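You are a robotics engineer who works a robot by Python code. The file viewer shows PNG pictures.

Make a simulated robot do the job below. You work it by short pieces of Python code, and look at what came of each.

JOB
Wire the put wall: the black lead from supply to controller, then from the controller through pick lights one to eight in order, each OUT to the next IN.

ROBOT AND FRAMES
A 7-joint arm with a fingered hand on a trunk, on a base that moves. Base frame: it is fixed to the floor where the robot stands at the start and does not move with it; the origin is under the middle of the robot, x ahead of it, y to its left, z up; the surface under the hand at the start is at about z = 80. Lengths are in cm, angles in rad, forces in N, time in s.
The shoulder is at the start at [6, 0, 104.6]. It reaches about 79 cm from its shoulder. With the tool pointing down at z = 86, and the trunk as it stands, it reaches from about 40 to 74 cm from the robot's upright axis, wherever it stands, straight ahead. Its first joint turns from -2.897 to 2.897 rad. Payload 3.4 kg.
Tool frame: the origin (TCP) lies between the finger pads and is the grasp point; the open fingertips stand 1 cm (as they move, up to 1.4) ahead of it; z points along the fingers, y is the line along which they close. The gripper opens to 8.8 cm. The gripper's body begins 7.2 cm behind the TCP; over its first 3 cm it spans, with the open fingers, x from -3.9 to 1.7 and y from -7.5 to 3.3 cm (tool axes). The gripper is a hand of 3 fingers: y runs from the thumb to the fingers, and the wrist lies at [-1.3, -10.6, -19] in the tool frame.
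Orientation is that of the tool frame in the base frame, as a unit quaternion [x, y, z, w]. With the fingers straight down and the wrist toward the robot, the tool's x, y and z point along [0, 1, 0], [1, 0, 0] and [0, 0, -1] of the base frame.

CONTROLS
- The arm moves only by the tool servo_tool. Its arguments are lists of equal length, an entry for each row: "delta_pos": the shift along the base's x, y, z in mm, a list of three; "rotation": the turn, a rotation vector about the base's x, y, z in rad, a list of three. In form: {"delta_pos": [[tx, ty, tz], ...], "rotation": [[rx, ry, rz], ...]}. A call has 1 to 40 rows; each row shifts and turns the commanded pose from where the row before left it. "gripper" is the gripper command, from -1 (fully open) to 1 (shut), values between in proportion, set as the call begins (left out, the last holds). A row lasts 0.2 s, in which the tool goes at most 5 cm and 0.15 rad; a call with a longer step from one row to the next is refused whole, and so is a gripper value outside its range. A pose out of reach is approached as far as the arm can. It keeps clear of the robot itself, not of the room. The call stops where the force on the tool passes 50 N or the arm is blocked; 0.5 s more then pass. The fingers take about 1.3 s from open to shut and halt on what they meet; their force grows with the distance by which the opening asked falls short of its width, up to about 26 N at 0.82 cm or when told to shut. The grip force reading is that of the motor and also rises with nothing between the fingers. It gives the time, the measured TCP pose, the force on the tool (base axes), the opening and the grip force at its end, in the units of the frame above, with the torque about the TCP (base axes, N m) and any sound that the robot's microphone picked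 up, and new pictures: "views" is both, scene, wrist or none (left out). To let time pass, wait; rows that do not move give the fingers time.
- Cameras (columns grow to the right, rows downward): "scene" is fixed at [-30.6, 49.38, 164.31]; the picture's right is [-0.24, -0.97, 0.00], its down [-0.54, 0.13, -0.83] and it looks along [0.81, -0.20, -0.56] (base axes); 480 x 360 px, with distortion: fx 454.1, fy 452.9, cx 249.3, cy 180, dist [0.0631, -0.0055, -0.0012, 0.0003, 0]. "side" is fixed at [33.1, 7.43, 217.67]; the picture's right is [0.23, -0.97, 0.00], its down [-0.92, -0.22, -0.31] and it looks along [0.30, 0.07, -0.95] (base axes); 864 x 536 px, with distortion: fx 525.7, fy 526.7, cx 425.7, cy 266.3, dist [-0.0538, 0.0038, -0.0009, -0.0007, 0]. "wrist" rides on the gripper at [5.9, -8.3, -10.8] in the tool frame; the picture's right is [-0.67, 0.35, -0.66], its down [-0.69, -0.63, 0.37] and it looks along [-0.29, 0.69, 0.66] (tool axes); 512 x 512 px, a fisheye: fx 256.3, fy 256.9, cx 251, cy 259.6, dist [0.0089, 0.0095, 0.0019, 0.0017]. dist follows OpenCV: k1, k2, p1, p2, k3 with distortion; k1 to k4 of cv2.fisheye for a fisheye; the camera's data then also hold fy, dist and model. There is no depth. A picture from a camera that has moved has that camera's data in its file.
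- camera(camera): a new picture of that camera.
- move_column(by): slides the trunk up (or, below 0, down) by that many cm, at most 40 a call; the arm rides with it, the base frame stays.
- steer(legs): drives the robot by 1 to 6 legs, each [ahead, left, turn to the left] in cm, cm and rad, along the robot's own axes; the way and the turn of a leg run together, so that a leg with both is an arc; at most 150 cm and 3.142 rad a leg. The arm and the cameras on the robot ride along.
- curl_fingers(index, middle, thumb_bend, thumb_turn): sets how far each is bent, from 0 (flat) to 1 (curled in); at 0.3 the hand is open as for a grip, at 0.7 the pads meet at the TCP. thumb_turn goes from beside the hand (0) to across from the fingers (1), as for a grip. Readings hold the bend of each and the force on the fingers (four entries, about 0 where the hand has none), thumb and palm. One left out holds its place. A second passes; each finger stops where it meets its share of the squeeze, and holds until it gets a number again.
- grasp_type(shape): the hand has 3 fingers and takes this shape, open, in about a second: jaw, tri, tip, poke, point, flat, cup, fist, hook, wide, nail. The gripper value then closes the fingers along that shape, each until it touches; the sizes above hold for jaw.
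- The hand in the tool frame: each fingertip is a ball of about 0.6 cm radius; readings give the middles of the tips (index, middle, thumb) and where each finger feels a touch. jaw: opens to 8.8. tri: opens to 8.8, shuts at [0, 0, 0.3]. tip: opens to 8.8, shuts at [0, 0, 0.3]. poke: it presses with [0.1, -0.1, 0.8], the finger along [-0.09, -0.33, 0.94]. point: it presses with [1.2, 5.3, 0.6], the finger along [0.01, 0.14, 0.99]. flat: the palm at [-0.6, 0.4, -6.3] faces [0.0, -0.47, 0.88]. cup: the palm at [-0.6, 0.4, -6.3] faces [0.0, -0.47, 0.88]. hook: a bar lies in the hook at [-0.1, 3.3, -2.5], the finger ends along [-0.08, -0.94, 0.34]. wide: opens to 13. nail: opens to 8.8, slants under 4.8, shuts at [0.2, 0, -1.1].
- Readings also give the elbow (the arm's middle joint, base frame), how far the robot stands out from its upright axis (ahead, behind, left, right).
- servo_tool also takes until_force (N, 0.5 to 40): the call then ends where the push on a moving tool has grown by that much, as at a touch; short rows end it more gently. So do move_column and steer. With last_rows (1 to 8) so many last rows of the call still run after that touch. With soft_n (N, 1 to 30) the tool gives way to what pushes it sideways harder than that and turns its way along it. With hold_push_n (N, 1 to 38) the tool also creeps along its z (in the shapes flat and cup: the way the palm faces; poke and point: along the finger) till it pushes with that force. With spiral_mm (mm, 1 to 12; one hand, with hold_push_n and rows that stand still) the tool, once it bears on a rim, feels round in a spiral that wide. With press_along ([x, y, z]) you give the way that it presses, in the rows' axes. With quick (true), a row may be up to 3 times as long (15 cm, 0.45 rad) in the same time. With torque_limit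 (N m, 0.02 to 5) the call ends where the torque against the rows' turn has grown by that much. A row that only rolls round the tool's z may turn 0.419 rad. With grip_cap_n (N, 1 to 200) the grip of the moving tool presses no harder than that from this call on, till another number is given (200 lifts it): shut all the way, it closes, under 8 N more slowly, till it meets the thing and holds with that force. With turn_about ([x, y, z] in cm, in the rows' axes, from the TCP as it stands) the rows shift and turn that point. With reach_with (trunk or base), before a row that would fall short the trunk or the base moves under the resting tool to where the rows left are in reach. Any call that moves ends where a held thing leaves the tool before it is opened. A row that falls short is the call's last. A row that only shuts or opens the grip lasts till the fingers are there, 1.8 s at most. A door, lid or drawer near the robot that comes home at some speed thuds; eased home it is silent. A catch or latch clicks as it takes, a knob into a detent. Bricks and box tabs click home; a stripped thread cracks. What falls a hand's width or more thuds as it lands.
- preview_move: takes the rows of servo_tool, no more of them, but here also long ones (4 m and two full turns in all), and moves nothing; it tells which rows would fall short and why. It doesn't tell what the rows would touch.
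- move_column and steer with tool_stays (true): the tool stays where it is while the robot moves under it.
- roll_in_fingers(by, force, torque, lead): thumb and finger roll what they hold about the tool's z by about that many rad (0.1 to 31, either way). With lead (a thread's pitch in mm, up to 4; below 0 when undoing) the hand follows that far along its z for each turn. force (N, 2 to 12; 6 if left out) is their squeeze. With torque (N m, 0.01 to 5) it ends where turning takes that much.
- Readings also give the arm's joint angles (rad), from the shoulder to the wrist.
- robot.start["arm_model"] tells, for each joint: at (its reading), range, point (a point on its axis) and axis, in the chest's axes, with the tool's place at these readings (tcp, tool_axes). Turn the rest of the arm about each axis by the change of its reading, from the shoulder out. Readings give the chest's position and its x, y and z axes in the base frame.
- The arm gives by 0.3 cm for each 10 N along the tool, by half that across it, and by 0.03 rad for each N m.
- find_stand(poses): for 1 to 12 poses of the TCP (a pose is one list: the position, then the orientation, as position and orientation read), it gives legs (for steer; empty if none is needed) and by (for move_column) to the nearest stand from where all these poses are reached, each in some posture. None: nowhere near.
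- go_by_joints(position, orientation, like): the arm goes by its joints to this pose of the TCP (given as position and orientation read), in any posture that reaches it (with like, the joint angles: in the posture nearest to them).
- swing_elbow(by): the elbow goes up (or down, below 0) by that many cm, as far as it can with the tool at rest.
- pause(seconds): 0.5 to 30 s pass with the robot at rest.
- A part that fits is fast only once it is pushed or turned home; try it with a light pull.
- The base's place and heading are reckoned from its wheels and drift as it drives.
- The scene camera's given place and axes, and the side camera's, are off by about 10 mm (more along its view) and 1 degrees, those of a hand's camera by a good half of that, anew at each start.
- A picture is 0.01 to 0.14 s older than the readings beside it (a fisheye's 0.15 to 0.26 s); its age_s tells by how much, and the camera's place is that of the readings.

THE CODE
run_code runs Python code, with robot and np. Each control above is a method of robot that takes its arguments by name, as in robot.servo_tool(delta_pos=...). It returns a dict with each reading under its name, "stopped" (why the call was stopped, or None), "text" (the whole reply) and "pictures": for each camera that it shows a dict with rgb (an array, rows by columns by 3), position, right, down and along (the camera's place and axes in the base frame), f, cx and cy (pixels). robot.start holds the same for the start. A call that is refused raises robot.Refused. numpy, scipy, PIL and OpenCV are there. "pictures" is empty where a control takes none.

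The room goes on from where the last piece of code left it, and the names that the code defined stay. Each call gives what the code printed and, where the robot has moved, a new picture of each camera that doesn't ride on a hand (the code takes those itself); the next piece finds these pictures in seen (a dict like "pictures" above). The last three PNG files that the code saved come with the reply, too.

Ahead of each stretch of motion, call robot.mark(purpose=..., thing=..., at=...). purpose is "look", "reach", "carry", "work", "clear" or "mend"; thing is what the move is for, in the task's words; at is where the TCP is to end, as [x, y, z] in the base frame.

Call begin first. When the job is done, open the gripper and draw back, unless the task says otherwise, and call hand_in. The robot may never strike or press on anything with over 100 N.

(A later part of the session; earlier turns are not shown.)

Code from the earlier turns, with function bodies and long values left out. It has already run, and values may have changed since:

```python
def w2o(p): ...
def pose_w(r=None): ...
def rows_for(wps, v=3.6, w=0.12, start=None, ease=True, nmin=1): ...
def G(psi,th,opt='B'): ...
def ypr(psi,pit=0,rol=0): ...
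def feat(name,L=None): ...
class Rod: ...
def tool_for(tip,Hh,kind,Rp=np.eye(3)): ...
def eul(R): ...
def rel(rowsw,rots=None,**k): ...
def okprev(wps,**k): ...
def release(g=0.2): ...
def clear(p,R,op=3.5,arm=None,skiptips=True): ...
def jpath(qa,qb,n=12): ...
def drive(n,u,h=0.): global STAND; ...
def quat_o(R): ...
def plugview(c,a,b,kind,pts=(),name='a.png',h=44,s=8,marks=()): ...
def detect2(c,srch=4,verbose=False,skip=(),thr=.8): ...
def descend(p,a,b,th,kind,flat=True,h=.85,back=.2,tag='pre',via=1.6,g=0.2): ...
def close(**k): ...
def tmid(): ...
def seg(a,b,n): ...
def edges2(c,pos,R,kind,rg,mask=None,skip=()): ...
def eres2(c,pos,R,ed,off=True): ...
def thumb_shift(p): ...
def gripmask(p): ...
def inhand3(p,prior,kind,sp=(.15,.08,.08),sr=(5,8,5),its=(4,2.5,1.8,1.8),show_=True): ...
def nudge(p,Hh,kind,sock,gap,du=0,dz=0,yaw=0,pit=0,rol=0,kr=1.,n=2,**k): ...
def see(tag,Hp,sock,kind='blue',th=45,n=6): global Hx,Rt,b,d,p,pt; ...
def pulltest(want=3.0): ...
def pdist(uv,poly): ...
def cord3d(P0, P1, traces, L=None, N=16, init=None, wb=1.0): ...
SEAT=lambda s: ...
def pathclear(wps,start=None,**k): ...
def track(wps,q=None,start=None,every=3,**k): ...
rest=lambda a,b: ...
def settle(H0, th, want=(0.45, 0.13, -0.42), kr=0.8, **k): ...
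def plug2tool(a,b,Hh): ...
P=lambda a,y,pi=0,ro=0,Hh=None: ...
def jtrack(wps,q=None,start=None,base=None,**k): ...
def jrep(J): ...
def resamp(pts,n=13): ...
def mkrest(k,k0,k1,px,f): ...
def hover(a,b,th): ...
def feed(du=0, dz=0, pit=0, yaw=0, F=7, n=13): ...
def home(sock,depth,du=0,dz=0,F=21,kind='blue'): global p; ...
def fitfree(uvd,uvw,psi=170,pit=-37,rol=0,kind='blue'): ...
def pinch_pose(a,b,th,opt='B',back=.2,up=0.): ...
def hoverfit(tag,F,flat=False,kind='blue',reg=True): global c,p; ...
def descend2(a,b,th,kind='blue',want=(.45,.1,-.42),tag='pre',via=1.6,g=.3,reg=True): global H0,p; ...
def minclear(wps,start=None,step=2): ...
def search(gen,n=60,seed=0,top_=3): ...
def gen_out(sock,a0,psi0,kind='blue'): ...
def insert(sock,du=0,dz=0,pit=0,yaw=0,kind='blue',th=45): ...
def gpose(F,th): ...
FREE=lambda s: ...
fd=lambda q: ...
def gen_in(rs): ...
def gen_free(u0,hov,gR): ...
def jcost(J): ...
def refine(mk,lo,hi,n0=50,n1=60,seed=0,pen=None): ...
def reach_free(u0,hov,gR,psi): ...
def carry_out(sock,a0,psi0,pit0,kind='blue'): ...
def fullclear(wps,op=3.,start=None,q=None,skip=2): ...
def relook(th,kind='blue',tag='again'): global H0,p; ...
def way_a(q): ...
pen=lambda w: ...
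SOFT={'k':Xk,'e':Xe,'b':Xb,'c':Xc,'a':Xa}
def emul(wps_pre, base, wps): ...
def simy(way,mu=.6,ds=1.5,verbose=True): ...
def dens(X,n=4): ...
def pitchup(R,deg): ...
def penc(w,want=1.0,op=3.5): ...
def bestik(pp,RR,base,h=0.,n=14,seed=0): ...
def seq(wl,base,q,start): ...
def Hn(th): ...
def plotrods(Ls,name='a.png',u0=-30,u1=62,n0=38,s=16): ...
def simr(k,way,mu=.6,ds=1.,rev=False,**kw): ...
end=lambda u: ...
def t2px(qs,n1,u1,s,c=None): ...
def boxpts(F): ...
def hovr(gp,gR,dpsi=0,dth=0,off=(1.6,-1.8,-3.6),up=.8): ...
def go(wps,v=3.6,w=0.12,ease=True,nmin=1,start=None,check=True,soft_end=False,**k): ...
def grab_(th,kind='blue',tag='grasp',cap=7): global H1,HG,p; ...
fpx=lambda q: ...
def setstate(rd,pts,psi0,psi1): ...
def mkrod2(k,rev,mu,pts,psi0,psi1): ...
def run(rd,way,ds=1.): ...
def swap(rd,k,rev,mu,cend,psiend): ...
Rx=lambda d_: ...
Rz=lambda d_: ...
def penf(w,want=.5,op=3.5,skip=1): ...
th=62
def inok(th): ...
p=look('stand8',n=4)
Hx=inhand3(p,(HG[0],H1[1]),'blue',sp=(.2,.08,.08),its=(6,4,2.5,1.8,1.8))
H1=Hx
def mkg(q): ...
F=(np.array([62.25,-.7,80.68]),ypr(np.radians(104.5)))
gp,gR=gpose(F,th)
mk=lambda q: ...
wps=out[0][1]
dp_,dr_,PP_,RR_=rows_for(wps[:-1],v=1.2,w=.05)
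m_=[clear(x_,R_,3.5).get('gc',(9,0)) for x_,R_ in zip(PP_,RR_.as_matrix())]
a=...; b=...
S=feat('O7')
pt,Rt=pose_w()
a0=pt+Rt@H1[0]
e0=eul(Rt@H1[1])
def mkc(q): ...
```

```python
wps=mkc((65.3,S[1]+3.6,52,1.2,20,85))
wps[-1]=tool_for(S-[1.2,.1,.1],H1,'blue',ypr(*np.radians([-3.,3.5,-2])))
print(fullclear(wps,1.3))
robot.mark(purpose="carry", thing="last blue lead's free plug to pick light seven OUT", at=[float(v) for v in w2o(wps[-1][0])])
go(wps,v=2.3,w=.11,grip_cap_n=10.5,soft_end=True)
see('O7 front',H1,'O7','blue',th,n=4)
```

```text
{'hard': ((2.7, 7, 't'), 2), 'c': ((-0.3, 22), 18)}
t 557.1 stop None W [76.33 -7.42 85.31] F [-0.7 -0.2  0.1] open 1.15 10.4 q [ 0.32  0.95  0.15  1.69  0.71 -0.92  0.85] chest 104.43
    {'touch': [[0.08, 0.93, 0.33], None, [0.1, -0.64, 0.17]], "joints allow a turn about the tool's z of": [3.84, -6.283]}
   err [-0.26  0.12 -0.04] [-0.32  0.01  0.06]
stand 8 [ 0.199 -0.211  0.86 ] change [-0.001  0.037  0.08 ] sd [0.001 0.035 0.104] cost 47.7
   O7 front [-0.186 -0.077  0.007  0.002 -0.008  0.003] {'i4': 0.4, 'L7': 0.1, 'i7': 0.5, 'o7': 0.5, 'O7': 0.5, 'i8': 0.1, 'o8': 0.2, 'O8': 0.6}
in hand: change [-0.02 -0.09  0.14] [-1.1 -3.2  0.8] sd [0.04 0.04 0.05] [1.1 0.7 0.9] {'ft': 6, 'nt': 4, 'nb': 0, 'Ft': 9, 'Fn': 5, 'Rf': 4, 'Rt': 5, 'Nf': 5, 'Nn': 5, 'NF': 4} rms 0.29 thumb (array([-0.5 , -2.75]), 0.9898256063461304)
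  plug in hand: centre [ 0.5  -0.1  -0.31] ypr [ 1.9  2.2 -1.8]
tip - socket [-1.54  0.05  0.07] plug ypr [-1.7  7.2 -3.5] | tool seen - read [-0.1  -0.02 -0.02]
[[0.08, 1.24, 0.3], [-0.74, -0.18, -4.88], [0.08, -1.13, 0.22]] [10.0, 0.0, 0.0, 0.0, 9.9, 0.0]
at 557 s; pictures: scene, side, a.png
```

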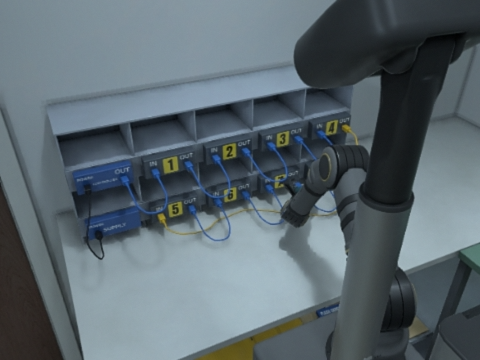

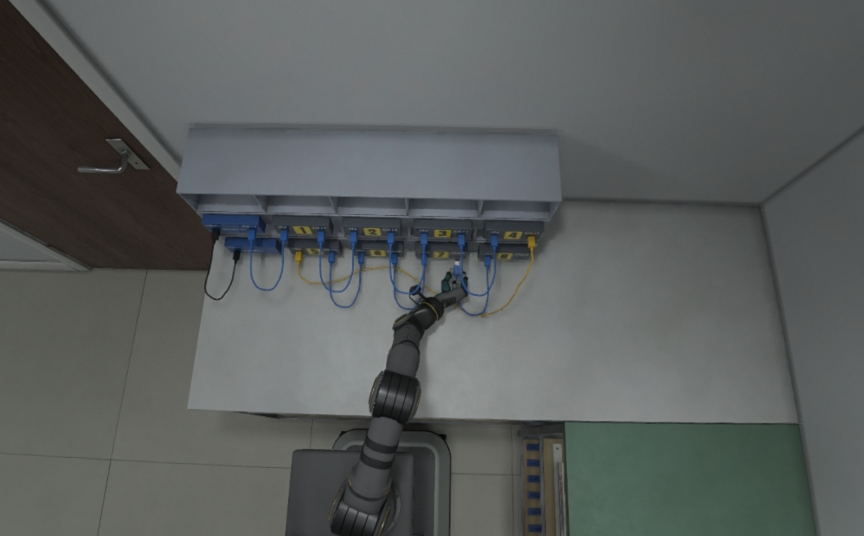

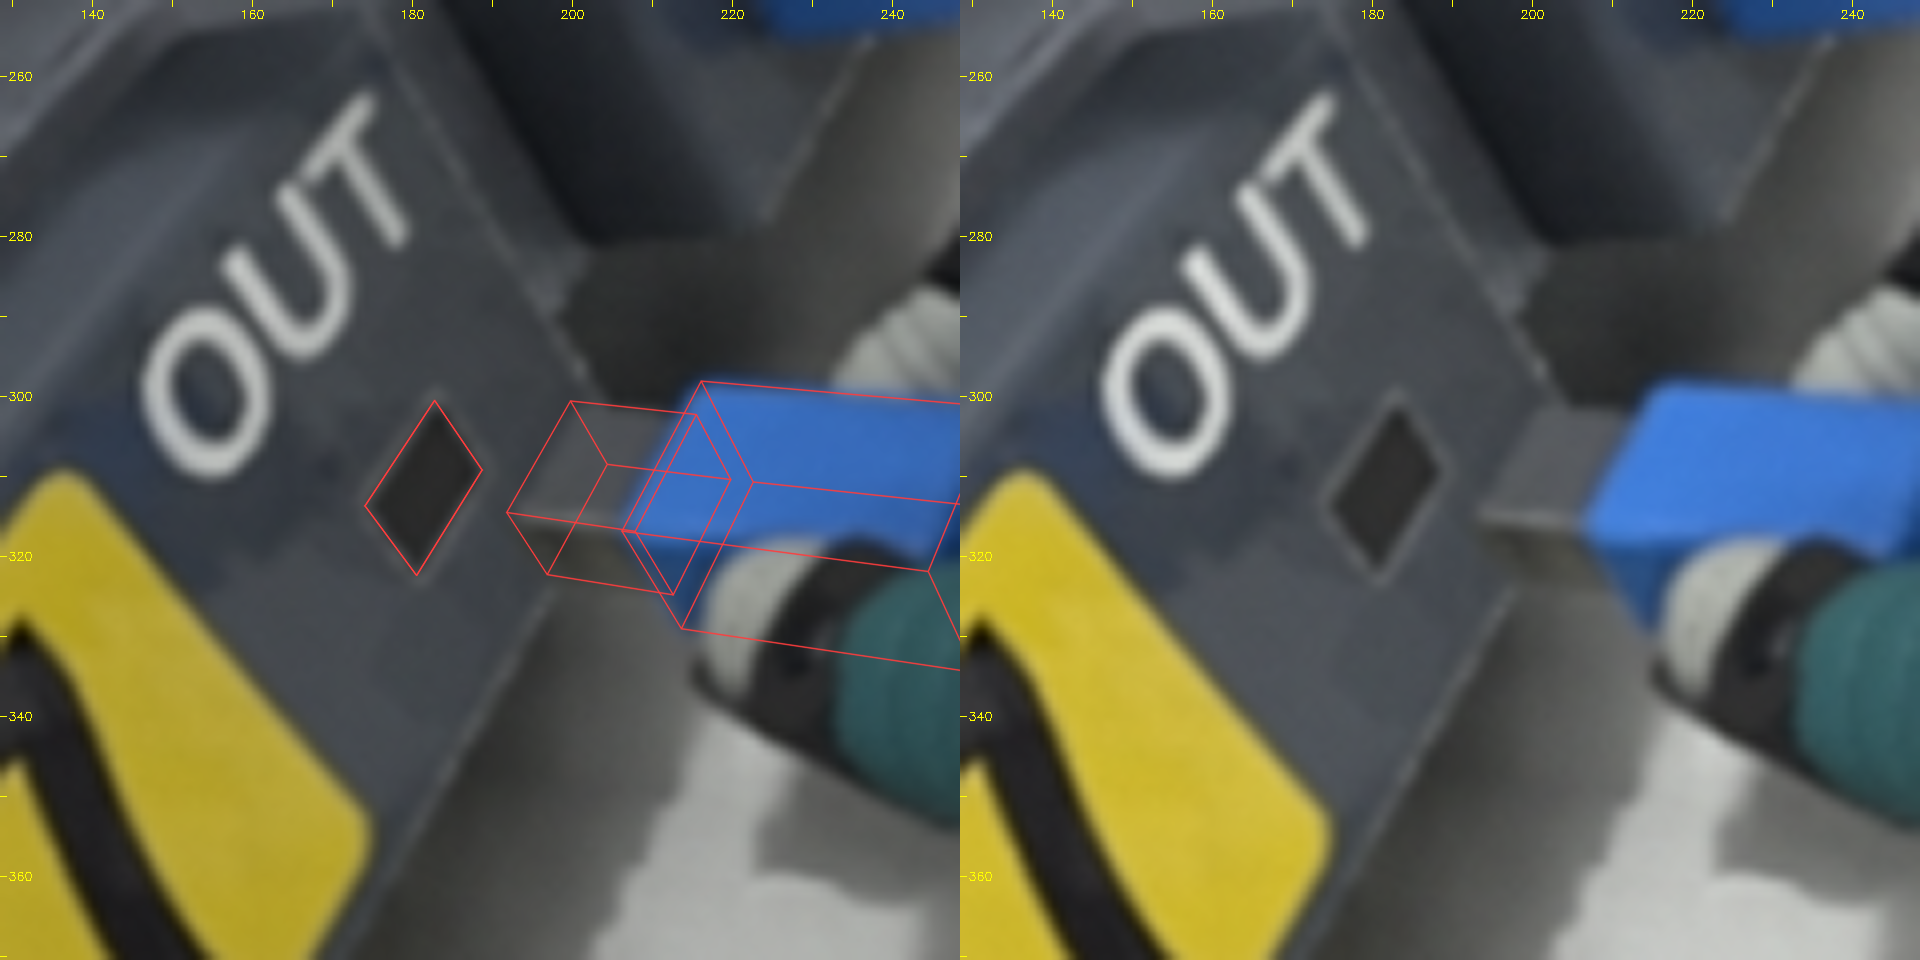

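```python
Hp=Hx
nudge(p,Hx,'blue','O7',.33,du=-.06,dz=-.06,yaw=-2.8,pit=3.,rol=-1,n=3,kr=.95)
see('O7 near',Hx,'O7','blue',th)
```

```text
nudge [ 1.22 -0.07  0.09] [ 2.5  3.9 -0.8]
t 558.2 stop None W [77.59 -7.31 85.44] F [0.2 0.1 0.3] open 1.15 10.7 q [ 0.31  0.94  0.16  1.62  0.85 -0.8   0.71] chest 104.43
    {'touch': [[0.11, 0.97, 0.31], None, [0.09, -0.72, 0.15]], "joints allow a turn about the tool's z of": [3.84, -6.283]}
stand 8 [ 0.199 -0.206  0.881] change [-0.     0.005  0.021] sd [0.001 0.035 0.101] cost 47.9
   O7 near [ 0.029 -0.032 -0.049 -0.001 -0.004  0.002] {'i4': 0.4, 'L7': 0.2, 'i7': 0.7, 'o7': 0.1, 'i8': 0.1, 'o8': 0.3, 'O8': 0.4}
in hand: change [-0.02 -0.07  0.15] [ 0.8 -0.1 -0.2] sd [0.03 0.04 0.05] [1.3 0.7 1.1] {'ft': 6, 'nt': 3, 'nb': 0, 'Ft': 9, 'Fn': 5, 'Rf': 4, 'Rt': 5, 'Nf': 0, 'Nn': 5, 'NF': 6} rms 0.22 thumb (array([-0.5 , -2.75]), 0.9851599931716919)
  plug in hand: centre [ 0.49 -0.08 -0.3 ] ypr [ 1.8  2.3 -1. ]
tip - socket [-0.24  0.16 -0.07] plug ypr [-2.7  2.8 -0.5] | tool seen - read [-0.07  0.01 -0.07]
[[0.08, 1.24, 0.3], [-0.74, -0.18, -4.88], [0.08, -1.13, 0.22]] [10.0, 0.0, 0.0, 0.0, 9.9, 0.1]
at 558 s; pictures: scene, side, a.png
```

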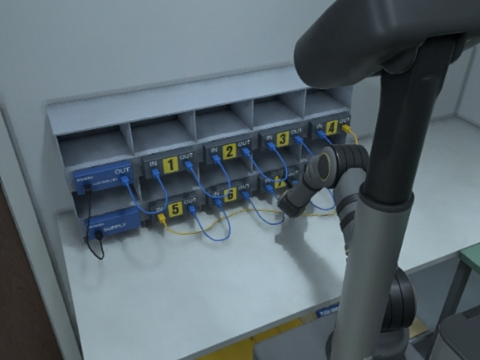

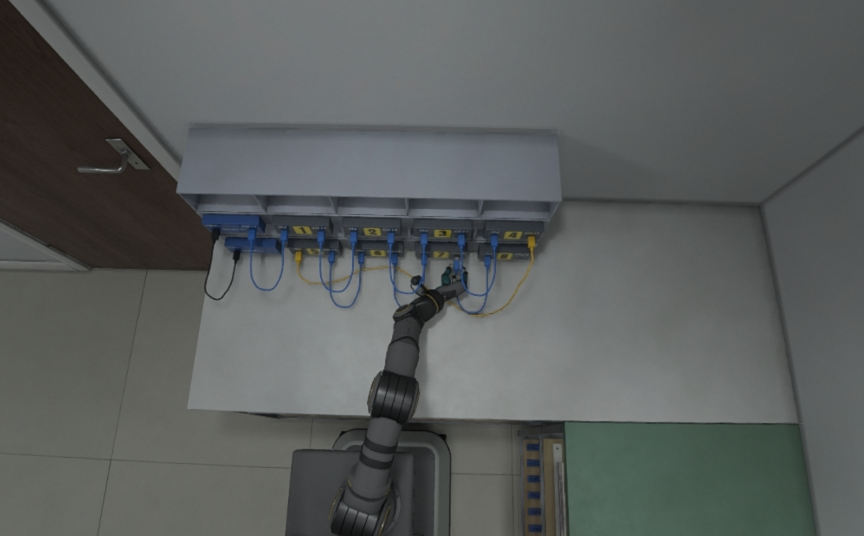

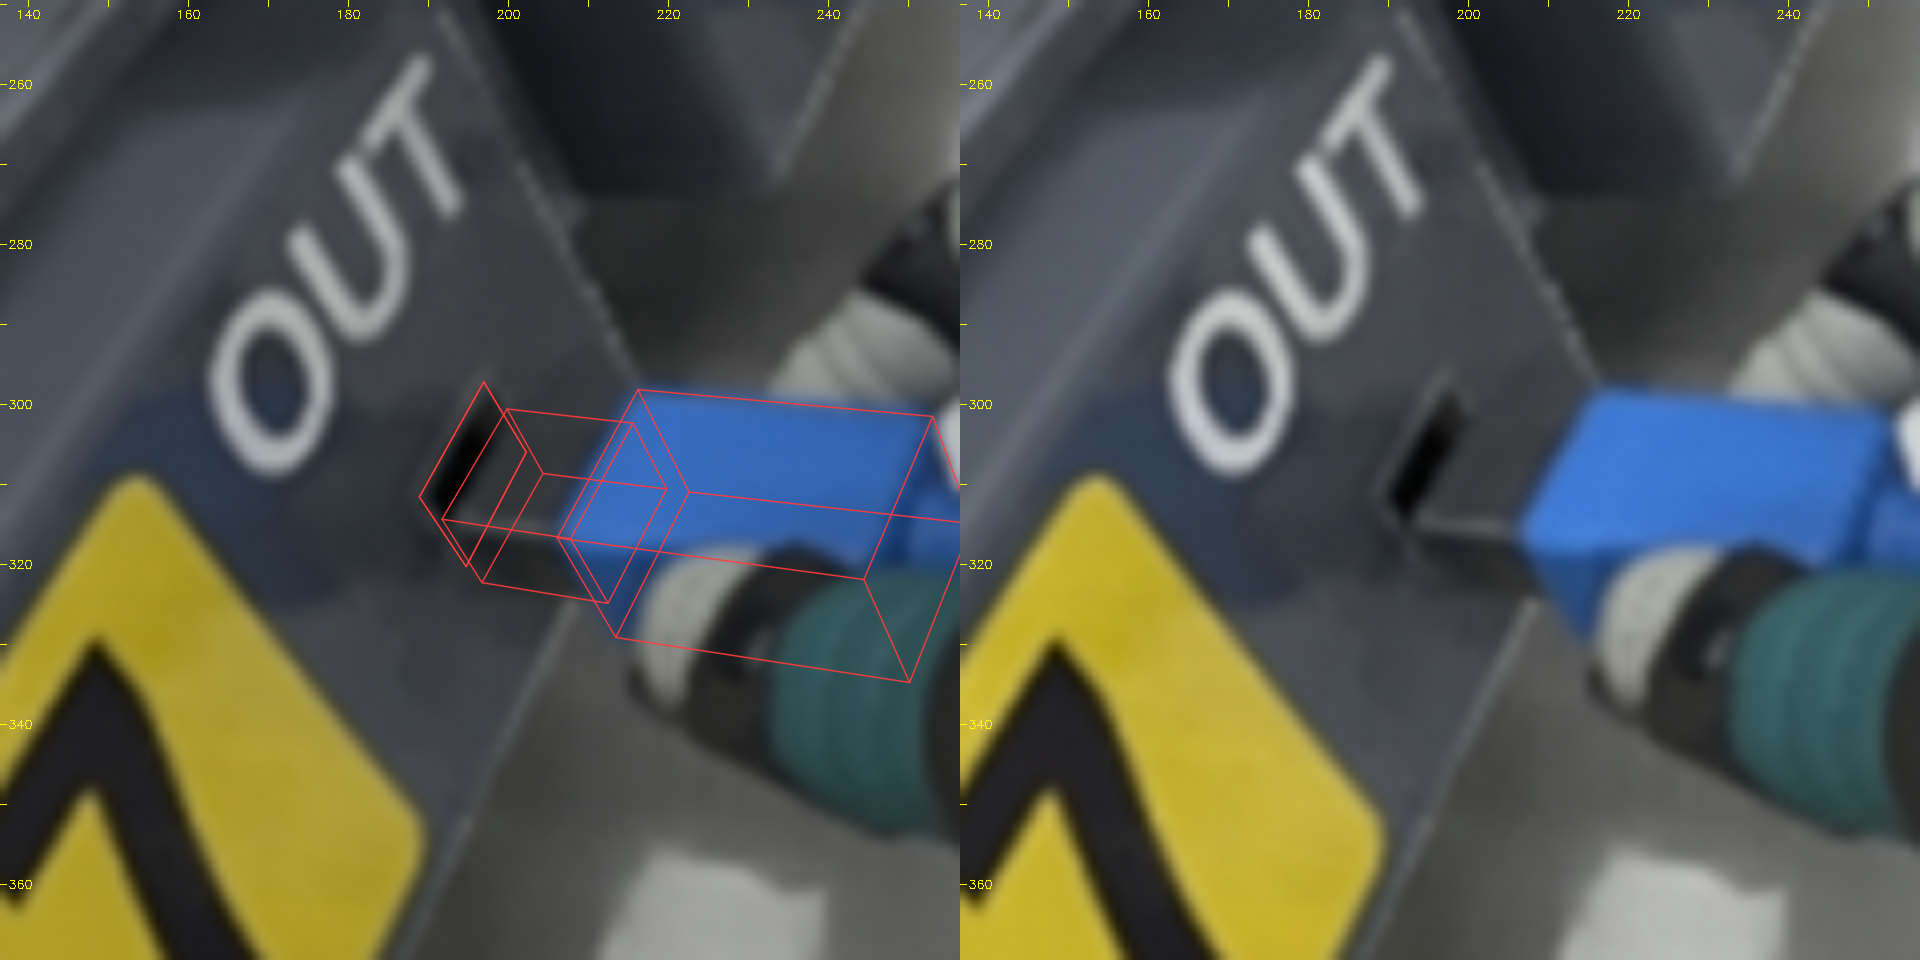

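```python
rel([[.01,-.1,.01]]*2)
see('O7 near2',Hx,'O7','blue',th)
```

```text
t 559.0 stop None W [77.61 -7.56 85.4 ] F [ 0.1 -0.6  0.6] open 1.15 10.2 q [ 0.32  0.94  0.16  1.61  0.84 -0.8   0.71] chest 104.43
    {'touch': [[0.12, 0.82, 0.24], None, [0.04, -0.63, 0.18]], "joints allow a turn about the tool's z of": [3.84, -6.283]}
stand 8 [ 0.199 -0.217  0.861] change [ 0.    -0.011 -0.019] sd [0.001 0.036 0.099] cost 48.3
   O7 near2 [ 0.072 -0.004 -0.004  0.002 -0.002 -0.   ] {'i4': 0.6, 'L7': 0.4, 'i7': 0.4, 'o7': 0.2, 'i8': 0.3, 'o8': 0.2, 'O8': 0.5}
in hand: change [-0.01 -0.09  0.15] [ 1.1 -0.2  0.8] sd [0.03 0.04 0.05] [1.2 0.6 1. ] {'ft': 6, 'nt': 3, 'nb': 0, 'Ft': 9, 'Fn': 5, 'Rf': 4, 'Rt': 6, 'Nf': 0, 'Nn': 5, 'NF': 6} rms 0.24 thumb (array([-0.5 , -2.75]), 0.9869876503944397)
  plug in hand: centre [ 0.5  -0.09 -0.31] ypr [ 2.6  2.5 -0. ]
tip - socket [-0.15 -0.04 -0.1 ] plug ypr [-2.1  3.   0.6] | tool seen - read [-0.03  0.07 -0.06]
[[0.08, 1.24, 0.3], [-0.74, -0.18, -4.88], [0.08, -1.13, 0.22]] [9.9, 0.0, 0.0, 0.1, 9.9, 0.0]
at 559 s; pictures: scene, side, a.png
```

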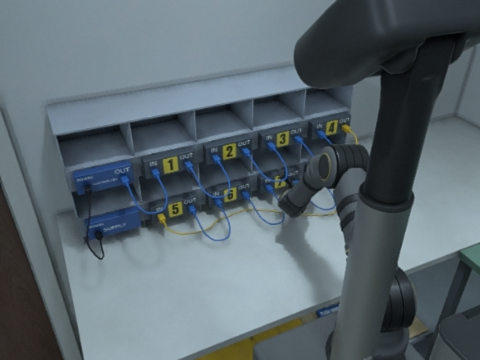

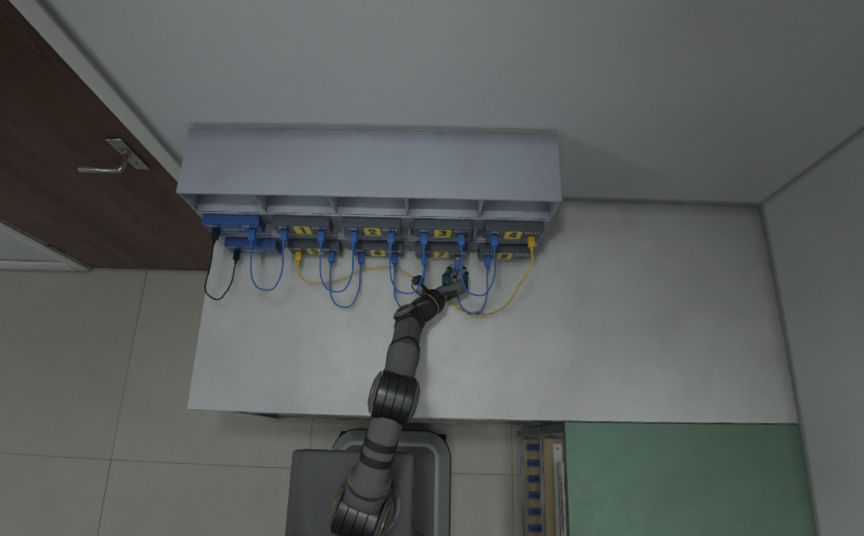

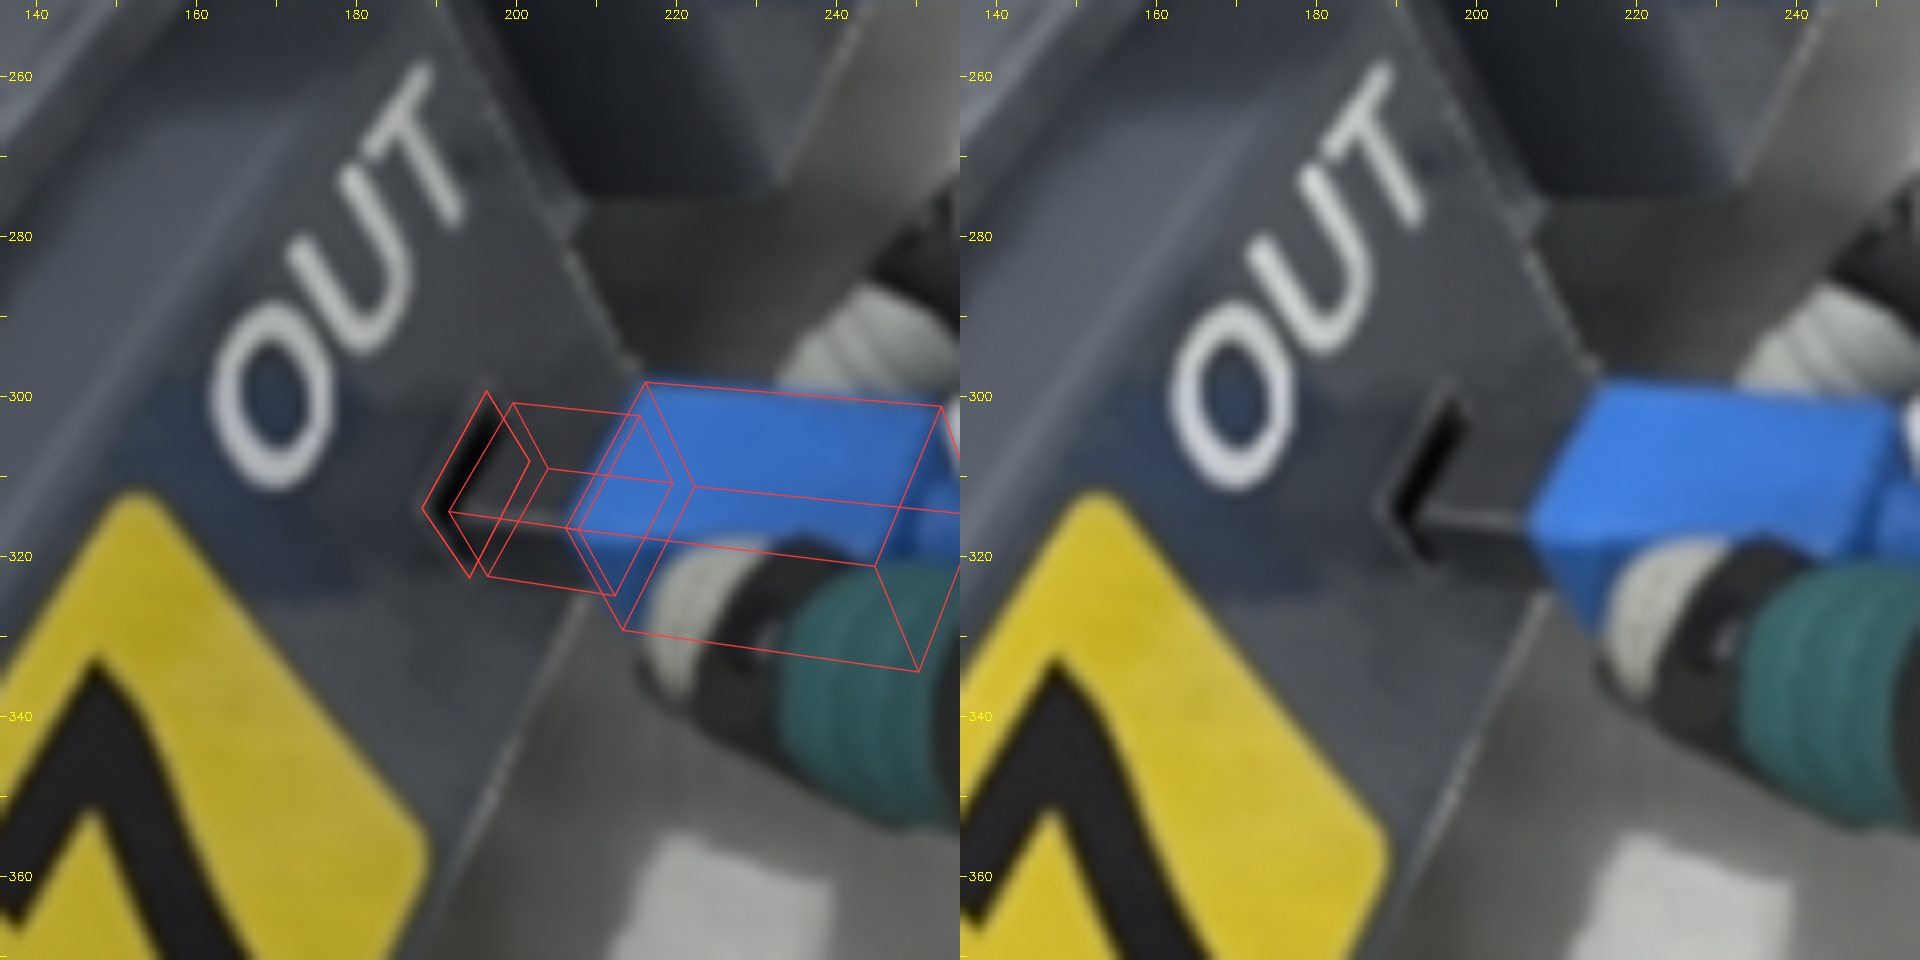

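```python
robot.mark(purpose="work", thing="press last blue lead's plug into pick light seven OUT", at=[float(v) for v in w2o(feat('O7')-np.array([1.7,0,-.3]))])
ok=insert('O7',du=-.02,dz=.04,pit=-.7,yaw=-.5,kind='blue',th=th); print(ok)
```

```text
t 562.1 stop stopped in row 13: the force on the tool changed by as much as was asked; the commanded pose now lies on the row's line, as far along as the tool got W [78.55 -7.74 85.61] F [-3.3  0.2 -0.2] open 1.19 10.6 q [ 0.31  0.96  0.16  1.56  0.9  -0.78  0.65] chest 104.43
    {'touch': [[0.04, 0.87, 0.25], None, [-0.04, -0.68, 0.19]], "joints allow a turn about the tool's z of": [3.84, -6.283], 'stopped in row 13': "the force on the tool changed by as much as was asked; the commanded pose now lies on the row's line, as far along as the tool got"}
stand 8 [ 0.199 -0.216  0.867] change [0.    0.001 0.006] sd [0.001 0.036 0.098] cost 50.7
   O7 fed [ 0.063 -0.116 -0.037 -0.    -0.002 -0.   ] {'i4': 0.6, 'L7': 0.3, 'i7': 0.4, 'o7': 0.3, 'i8': 0.3, 'o8': 0.2, 'O8': 0.6}
in hand: change [-0.11 -0.09  0.11] [-2.  -0.4  2.8] sd [0.03 0.04 0.04] [1.2 0.8 1.2] {'ft': 6, 'nt': 4, 'nb': 0, 'Ft': 9, 'Fn': 5, 'Rf': 4, 'Rt': 6, 'Nf': 0, 'Nn': 3, 'NF': 0} rms 0.18 thumb (array([ 0.5, -1.5]), 0.9859971404075623)
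  plug in hand: centre [ 0.41 -0.1  -0.35] ypr [ 5.4  2.9 -2.2]
tip - socket [ 0.71 -0.05  0.05] plug ypr [ 0.1  2.9 -1.3] | tool seen - read [-0.    0.15 -0.07]
[[0.08, 1.24, 0.3], [-0.74, -0.18, -4.88], [-0.06, -1.1, 0.15]] [10.7, 0.0, 0.0, 0.0, 10.9, 0.0]
t 565.3 stop stopped in row 12: the force on the tool changed by as much as was asked; the commanded pose now lies on the row's line, as far along as the tool got W [79.2  -7.69 85.64] F [-8.1  2.8  1.7] open 1.04 26.2 q [ 0.3   0.98  0.16  1.51  0.93 -0.77  0.61] chest 104.53
    {'touch': [[0.01, 0.94, 0.38], None, [-0.13, -0.59, 0.16]], "joints allow a turn about the tool's z of": [3.84, -6.283], 'heard': 'snap', 'stopped in row 12': "the force on the tool changed by as much as was asked; the commanded pose now lies on the row's line, as far along as the tool got"}
t 566.6 stop None W [79.1  -7.66 85.52] F [ 4.1 -0.6  0.8] open 1.0 26.3 q [ 0.3   0.97  0.16  1.53  0.92 -0.77  0.63] chest 104.37
    {'mean force': [3.58, 1.01, 0.63], 'touch': [[-0.01, 0.94, 0.27], None, [-0.08, -0.68, 0.15]], "joints allow a turn about the tool's z of": [3.84, -6.283]}
PULL 0.69 [3.7 0.3 0.6] None
stand 8 [ 0.2   -0.227  0.862] change [ 0.    -0.011 -0.004] sd [0.001 0.037 0.097] cost 52.5
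   O7 home [ 0.022 -0.038  0.04  -0.002 -0.002 -0.   ] {'i4': 0.7, 'L7': 0.4, 'i7': 0.3, 'o7': 0.2, 'i8': 0.2, 'o8': 0.3, 'O8': 0.4}
True
at 567 s; pictures: scene, side, b.png, a.png
```

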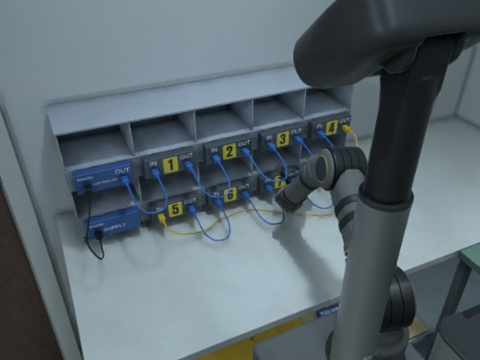

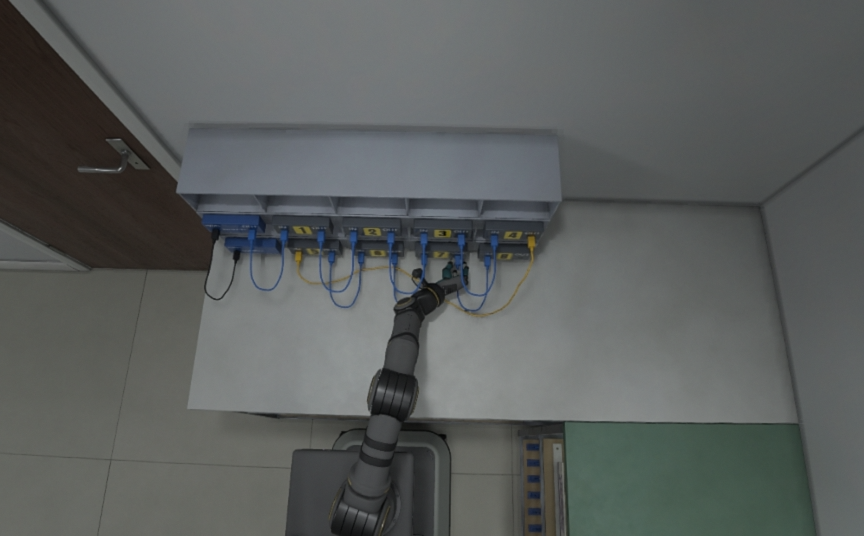

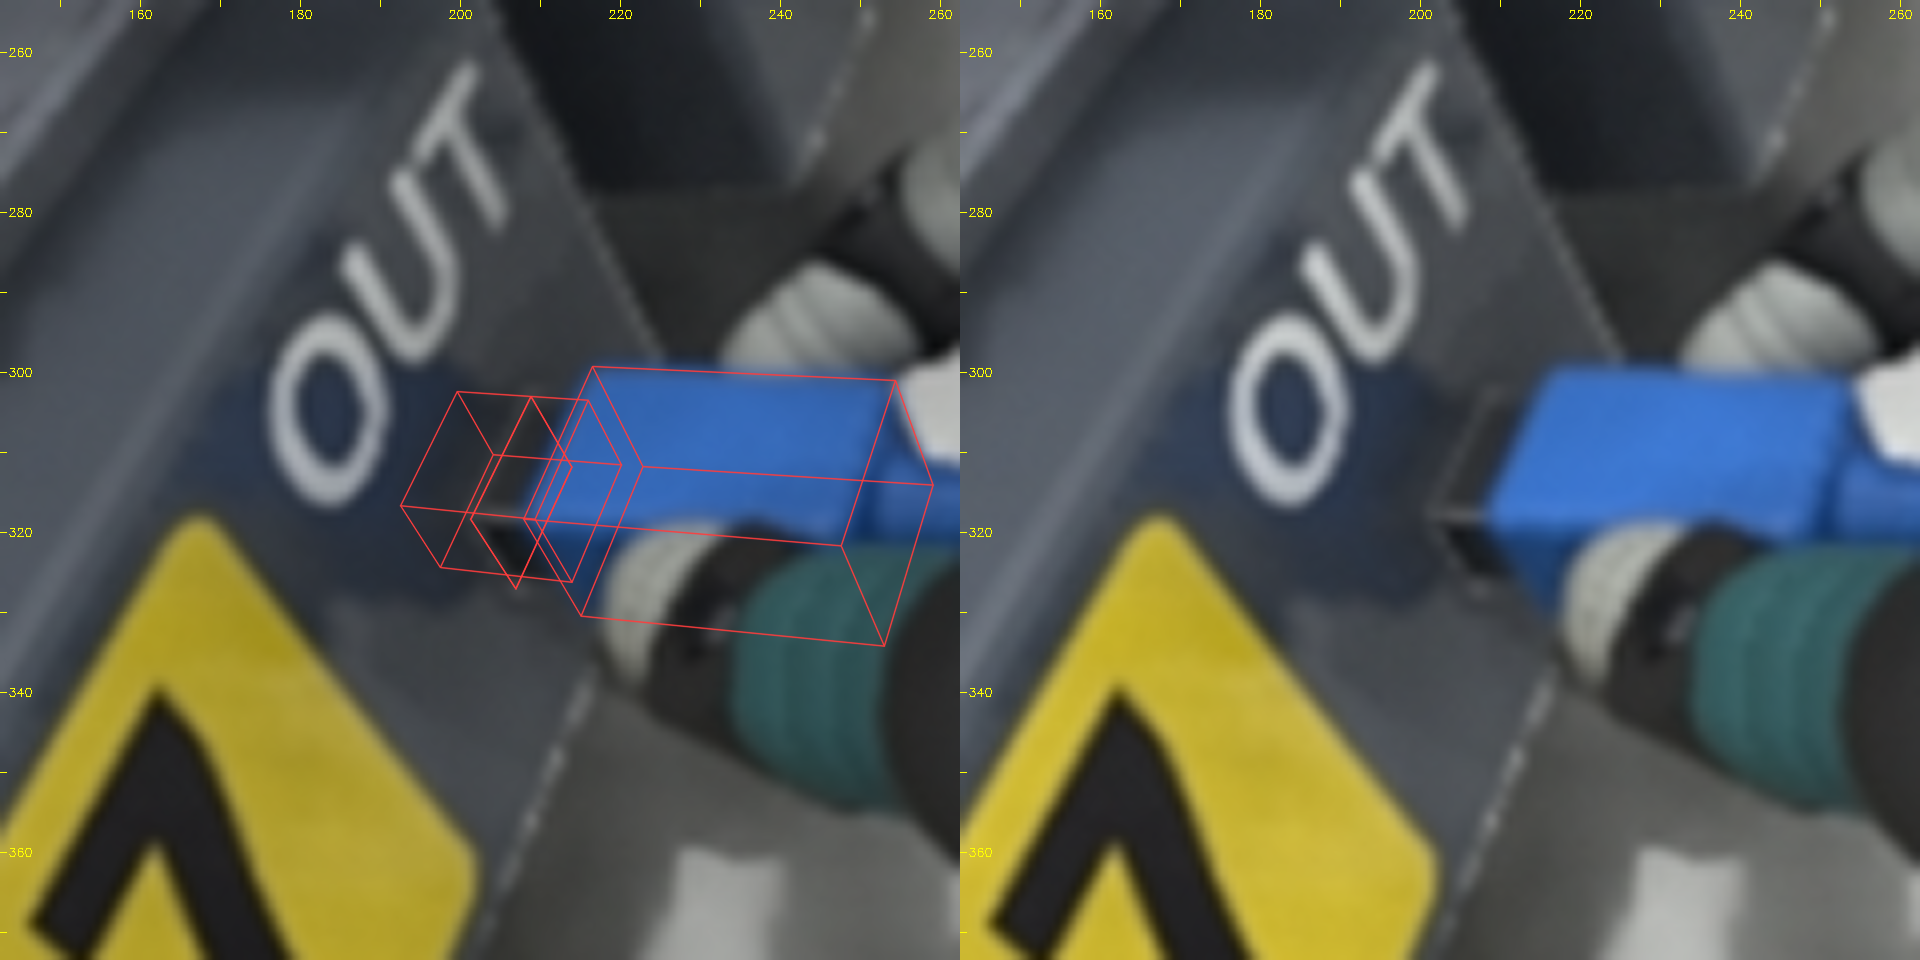

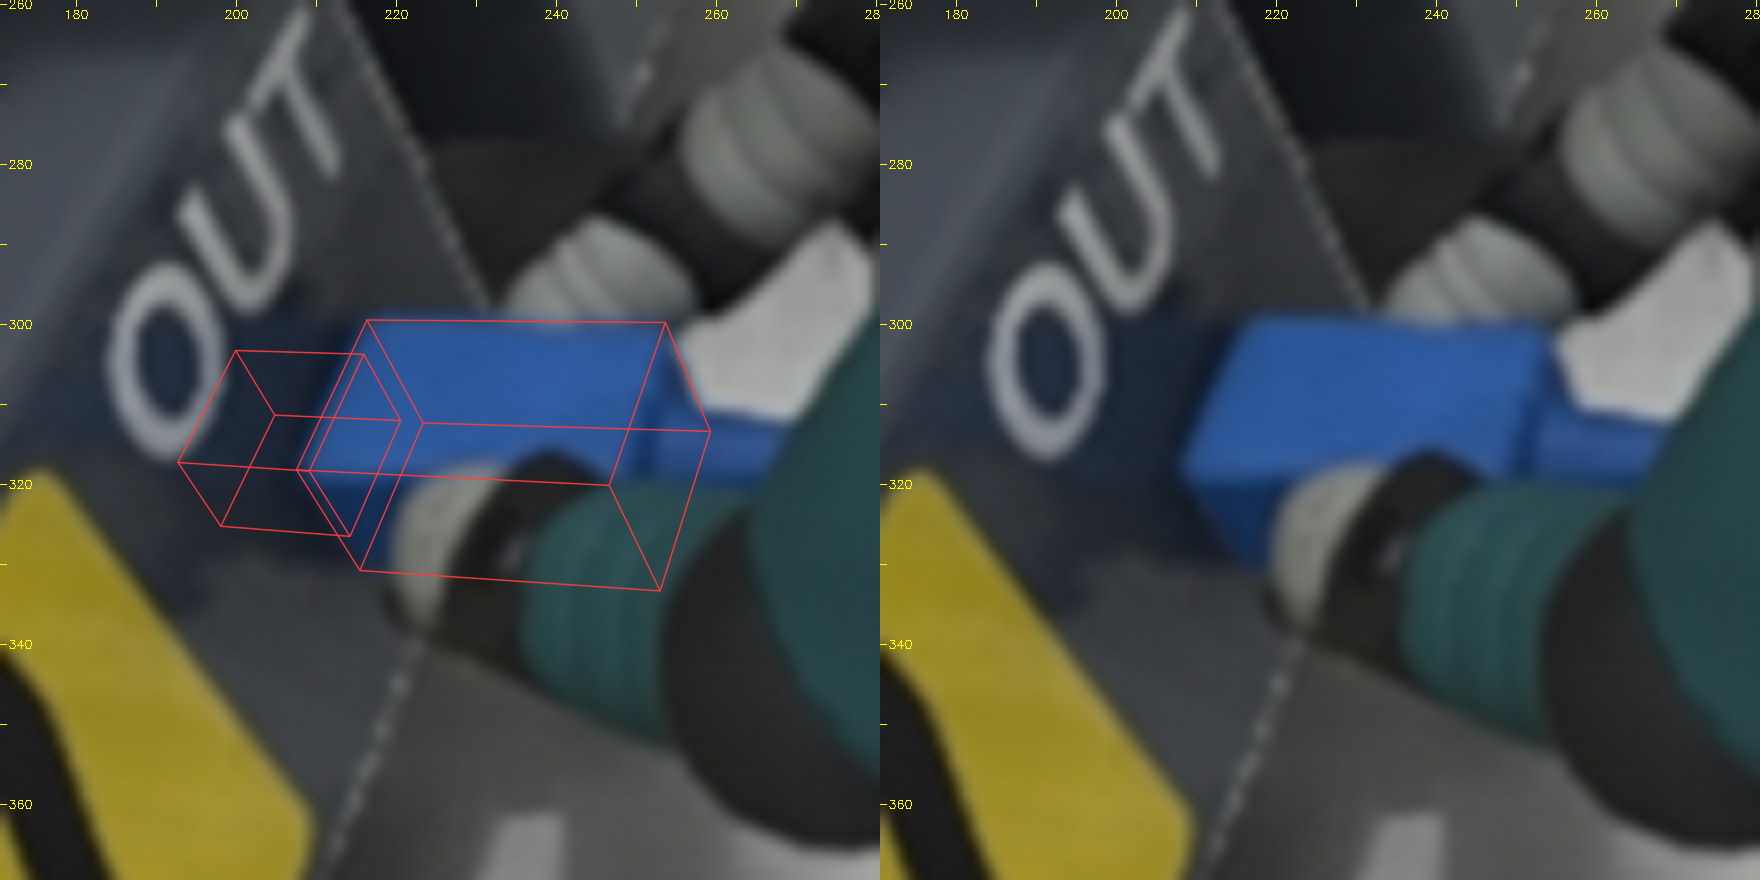

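```python
Xg=SOFT['d']+np.array([0,-17,0]); Xg[:,2]+=np.clip((76-Xg[:,0])/10,0,1)*.9; SOFT['g']=Xg
p0,R0=pose_w()
mk=lambda q:[(p0+[-2.6,.1,q[0]],Rx(-3)@pitchup(R0,9)),(p0+[-8.5,q[1],q[2]],Rz(q[3])@Rx(-5)@pitchup(R0,q[4])),([q[5],q[6],q[7]],G(q[8],q[9])),([53,3,93],G(25,70))]
lo=[.3,0,.3,-5,10,59,-4,86.5,0,62]; hi=[1.,3.5,2.4,10,16,64,2,90,22,76]
out=refine(mk,lo,hi,pen=lambda w:penf(w,.6))
wps=out[0][1]; print(fullclear(wps,3.5)); print(okprev(wps))
dp,dr,PP,RR=rows_for(wps)
for x_,R_ in zip(PP,RR.as_matrix()): print(x_.round(1),clear(x_,R_,3.5),'| open',clear(x_,R_,8.8))
```

```text
57.46 [ 1.  2.  1. 10. 13. 61. -3. 88.  0. 66.]
n 12 len 3.24 vmax 0.43 lim 0.02 err 9.04 q [ 1.17  0.57  0.4   2.54 -0.77 -1.17  1.3 ] elbow z min 12.0
    {'hard': 2.2, 'c': -0.3, 'g': 0.1}
57.57 [ 1.  2.  0.  4. 15. 62. -3. 89.  0. 64.]
n 12 len 3.26 vmax 0.45 lim 0.02 err 9.04 q [ 1.19  0.57  0.41  2.54 -0.77 -1.17  1.29] elbow z min 12.0
    {'hard': 2.2, 'c': -0.3, 'g': 0.1}
{'hard': ((2.2, 11, '7'), 2), 'c': ((-0.3, 22), 2), 'g': ((0.1, 6), 2)}
12 rows: would fall short: row 9, 10, 11, 12 (row 9: joint 4 at its end (1 is at the shoulder); short by 2.5 cm and 0.087 rad; the last pose is in reach with the trunk moved by -50.0 cm; with reach_with the robot looks for a place from which the rows are in reach)
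fingertips at the last pose, as now bent (base frame): [[51.8, 13.6, 93.0], [46.8, 11.5, 94.0], [50.4, 15.2, 92.9]]
False
[79.1 -7.7 85.5] {'hard': (0.4, 11, '7'), 'c': (0.2, 22), 'g': (0.0, 6)} | open {'hard': (0.1, 11, '7'), 'c': (0.2, 22), 'd': (1.8, 14), 'g': (0.0, 6)}
[78.6 -7.7 85.7] {'hard': (0.8, 11, '7'), 'c': (0.1, 22), 'g': (0.1, 6)} | open {'hard': (0.6, 11, '7'), 'c': (0.1, 22), 'd': (1.8, 14), 'g': (0.1, 6)}
[77.3 -7.6 85.9] {'hard': (2.2, 11, '7'), 'c': (-0.3, 22), 'g': (0.1, 6)} | open {'hard': (1.9, 11, '7'), 'c': (-0.3, 22), 'd': (1.7, 14), 'g': (0.1, 6)}
[74.8 -7.1 86.2] {'hard': (4.8, 11, '7'), 'c': (-0.3, 22), 'g': (0.3, 6)} | open {'hard': (4.7, 11, '7'), 'c': (-0.3, 22), 'd': (1.7, 12), 'g': (0.3, 6)}
[71.4 -5.8 86.5] {'hard': (4.4, 19, 't'), 'g': (0.7, 0)} | open {'hard': (4.4, 19, 't'), 'd': (1.6, 12), 'g': (1.1, 7)}
[68.1 -4.8 86.9] {'hard': (5.3, 19, 't'), 'g': (1.7, 0)} | open {'hard': (5.3, 19, 't')}
[64.8 -4.1 87.5] {'hard': (6.8, 19, 't')} | open {'hard': (6.8, 19, 't')}
[61.7 -3.2 88.3] {'hard': (7.7, 7, 't')} | open {'hard': (7.7, 7, 't')}
[59.2 -2.1 89.2] {'hard': (8.6, 7, 't')} | open {'hard': (8.6, 7, 't')}
[56.9 -0.7 90.3] {'hard': (9.6, 7, 't')} | open {'hard': (9.6, 7, 't')}
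[54.9  1.  91.5] {'hard': (10.8, 7, 't')} | open {'hard': (10.8, 7, 't')}
[53.5  2.3 92.5] {'hard': (11.8, 7, 't')} | open {'hard': (11.8, 7, 't')}
[53.  3. 93.] {'hard': (12.2, 7, 't')} | open {'hard': (12.2, 7, 't')}
at 567 s; pictures: scene, side
```

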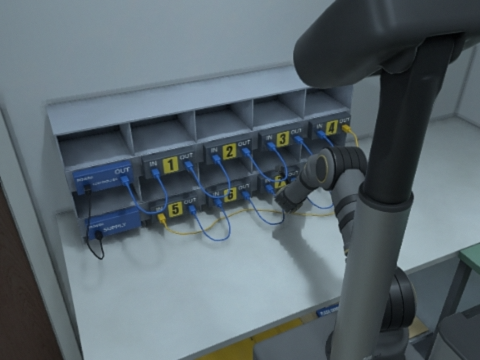

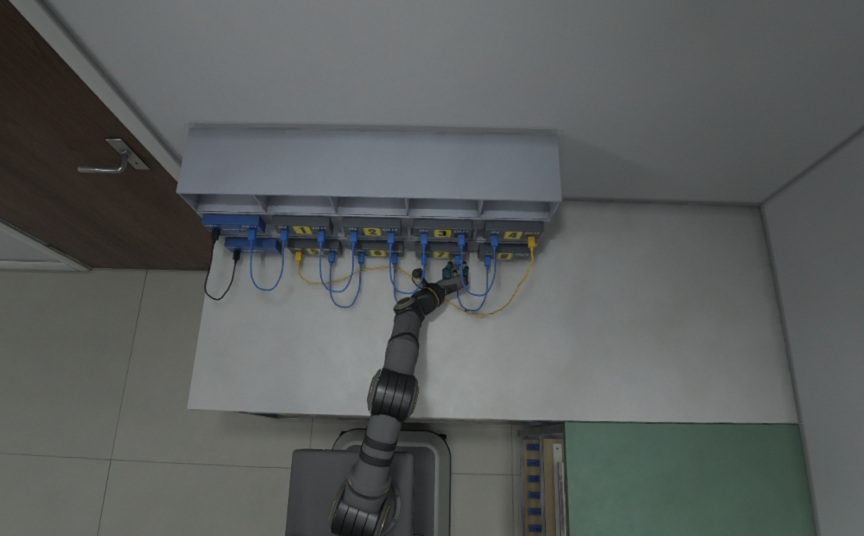

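```python
best=[]
for fin_ in [([56,-5,90],G(30,50)),([56,-6,90],G(45,55)),([55,-6,91],G(40,42)),([57,-6,89.5],G(35,58)),([55,-8,90],G(50,55)),([54,-8,91],G(55,48))]:
    w=[(p0+[-2.6,.1,.5],Rx(-3)@pitchup(R0,10)),(p0+[-8.5,1.8,.8],Rz(7)@Rx(-5)@pitchup(R0,14)),([62.5,-5.3,87.8],G(20,66)),fin_]
    J=jtrack(w); print(fin_[0],end=' '); jrep(J); print('   ',fullclear(w,3.5)); best.append((jcost(J),w))
best.sort(key=lambda t:t[0]); wps=best[0][1]; print(wps[-1][0],okprev(wps))
```

```text
[56, -5, 90] n 11 len 2.5 vmax 0.21 lim 0.05 err 0.01 q [ 0.58  0.25 -0.13  2.51 -0.64 -0.72  1.4 ] elbow z min 12.0
    {'hard': ((2.0, 11, '7'), 2), 'c': ((-0.2, 22), 2), 'g': ((0.1, 6), 2)}
[56, -6, 90] n 13 len 2.87 vmax 0.22 lim 0.18 err 0.01 q [ 0.71  0.41 -0.19  2.33 -1.15 -0.95  1.63] elbow z min 12.0
    {'hard': ((1.9, 11, '7'), 2), 'c': ((-0.4, 22), 3), 'g': ((0.0, 6), 2)}
[55, -6, 91] n 13 len 2.96 vmax 0.21 lim 0.12 err 0.01 q [ 0.64  0.19 -0.15  2.43 -1.09 -0.6   1.59] elbow z min 12.0
    {'hard': ((2.0, 11, '7'), 2), 'c': ((-0.3, 22), 3), 'g': ((0.1, 6), 2)}
[57, -6, 89.5] n 11 len 2.54 vmax 0.23 lim 0.16 err 0.01 q [ 0.66  0.42 -0.15  2.41 -0.83 -0.94  1.52] elbow z min 12.0
    {'hard': ((2.0, 11, '7'), 2), 'c': ((-0.3, 22), 3), 'g': ((0.0, 6), 2)}
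[55, -8, 90] n 13 len 3.08 vmax 0.24 lim 0.19 err 0.01 q [ 0.75  0.47 -0.23  2.22 -1.33 -1.03  1.7 ] elbow z min 12.0
    {'hard': ((2.0, 11, '7'), 2), 'c': ((-0.2, 22), 2), 'g': ((0.1, 6), 2)}
[54, -8, 91] n 14 len 3.28 vmax 0.23 lim 0.17 err 0.01 q [ 0.74  0.39 -0.25  2.21 -1.5  -0.96  1.75] elbow z min 12.0
    {'hard': ((2.0, 11, '7'), 2), 'c': ((-0.2, 22), 2), 'g': ((0.1, 6), 2)}
11 rows: every row is in reach
fingertips at the last pose, as now bent (base frame): [[57.6, 5.7, 89.4], [53.2, 3.0, 91.5], [55.9, 7.0, 89.4]]
[57, -6, 89.5] True
at 567 s; pictures: scene, side
```

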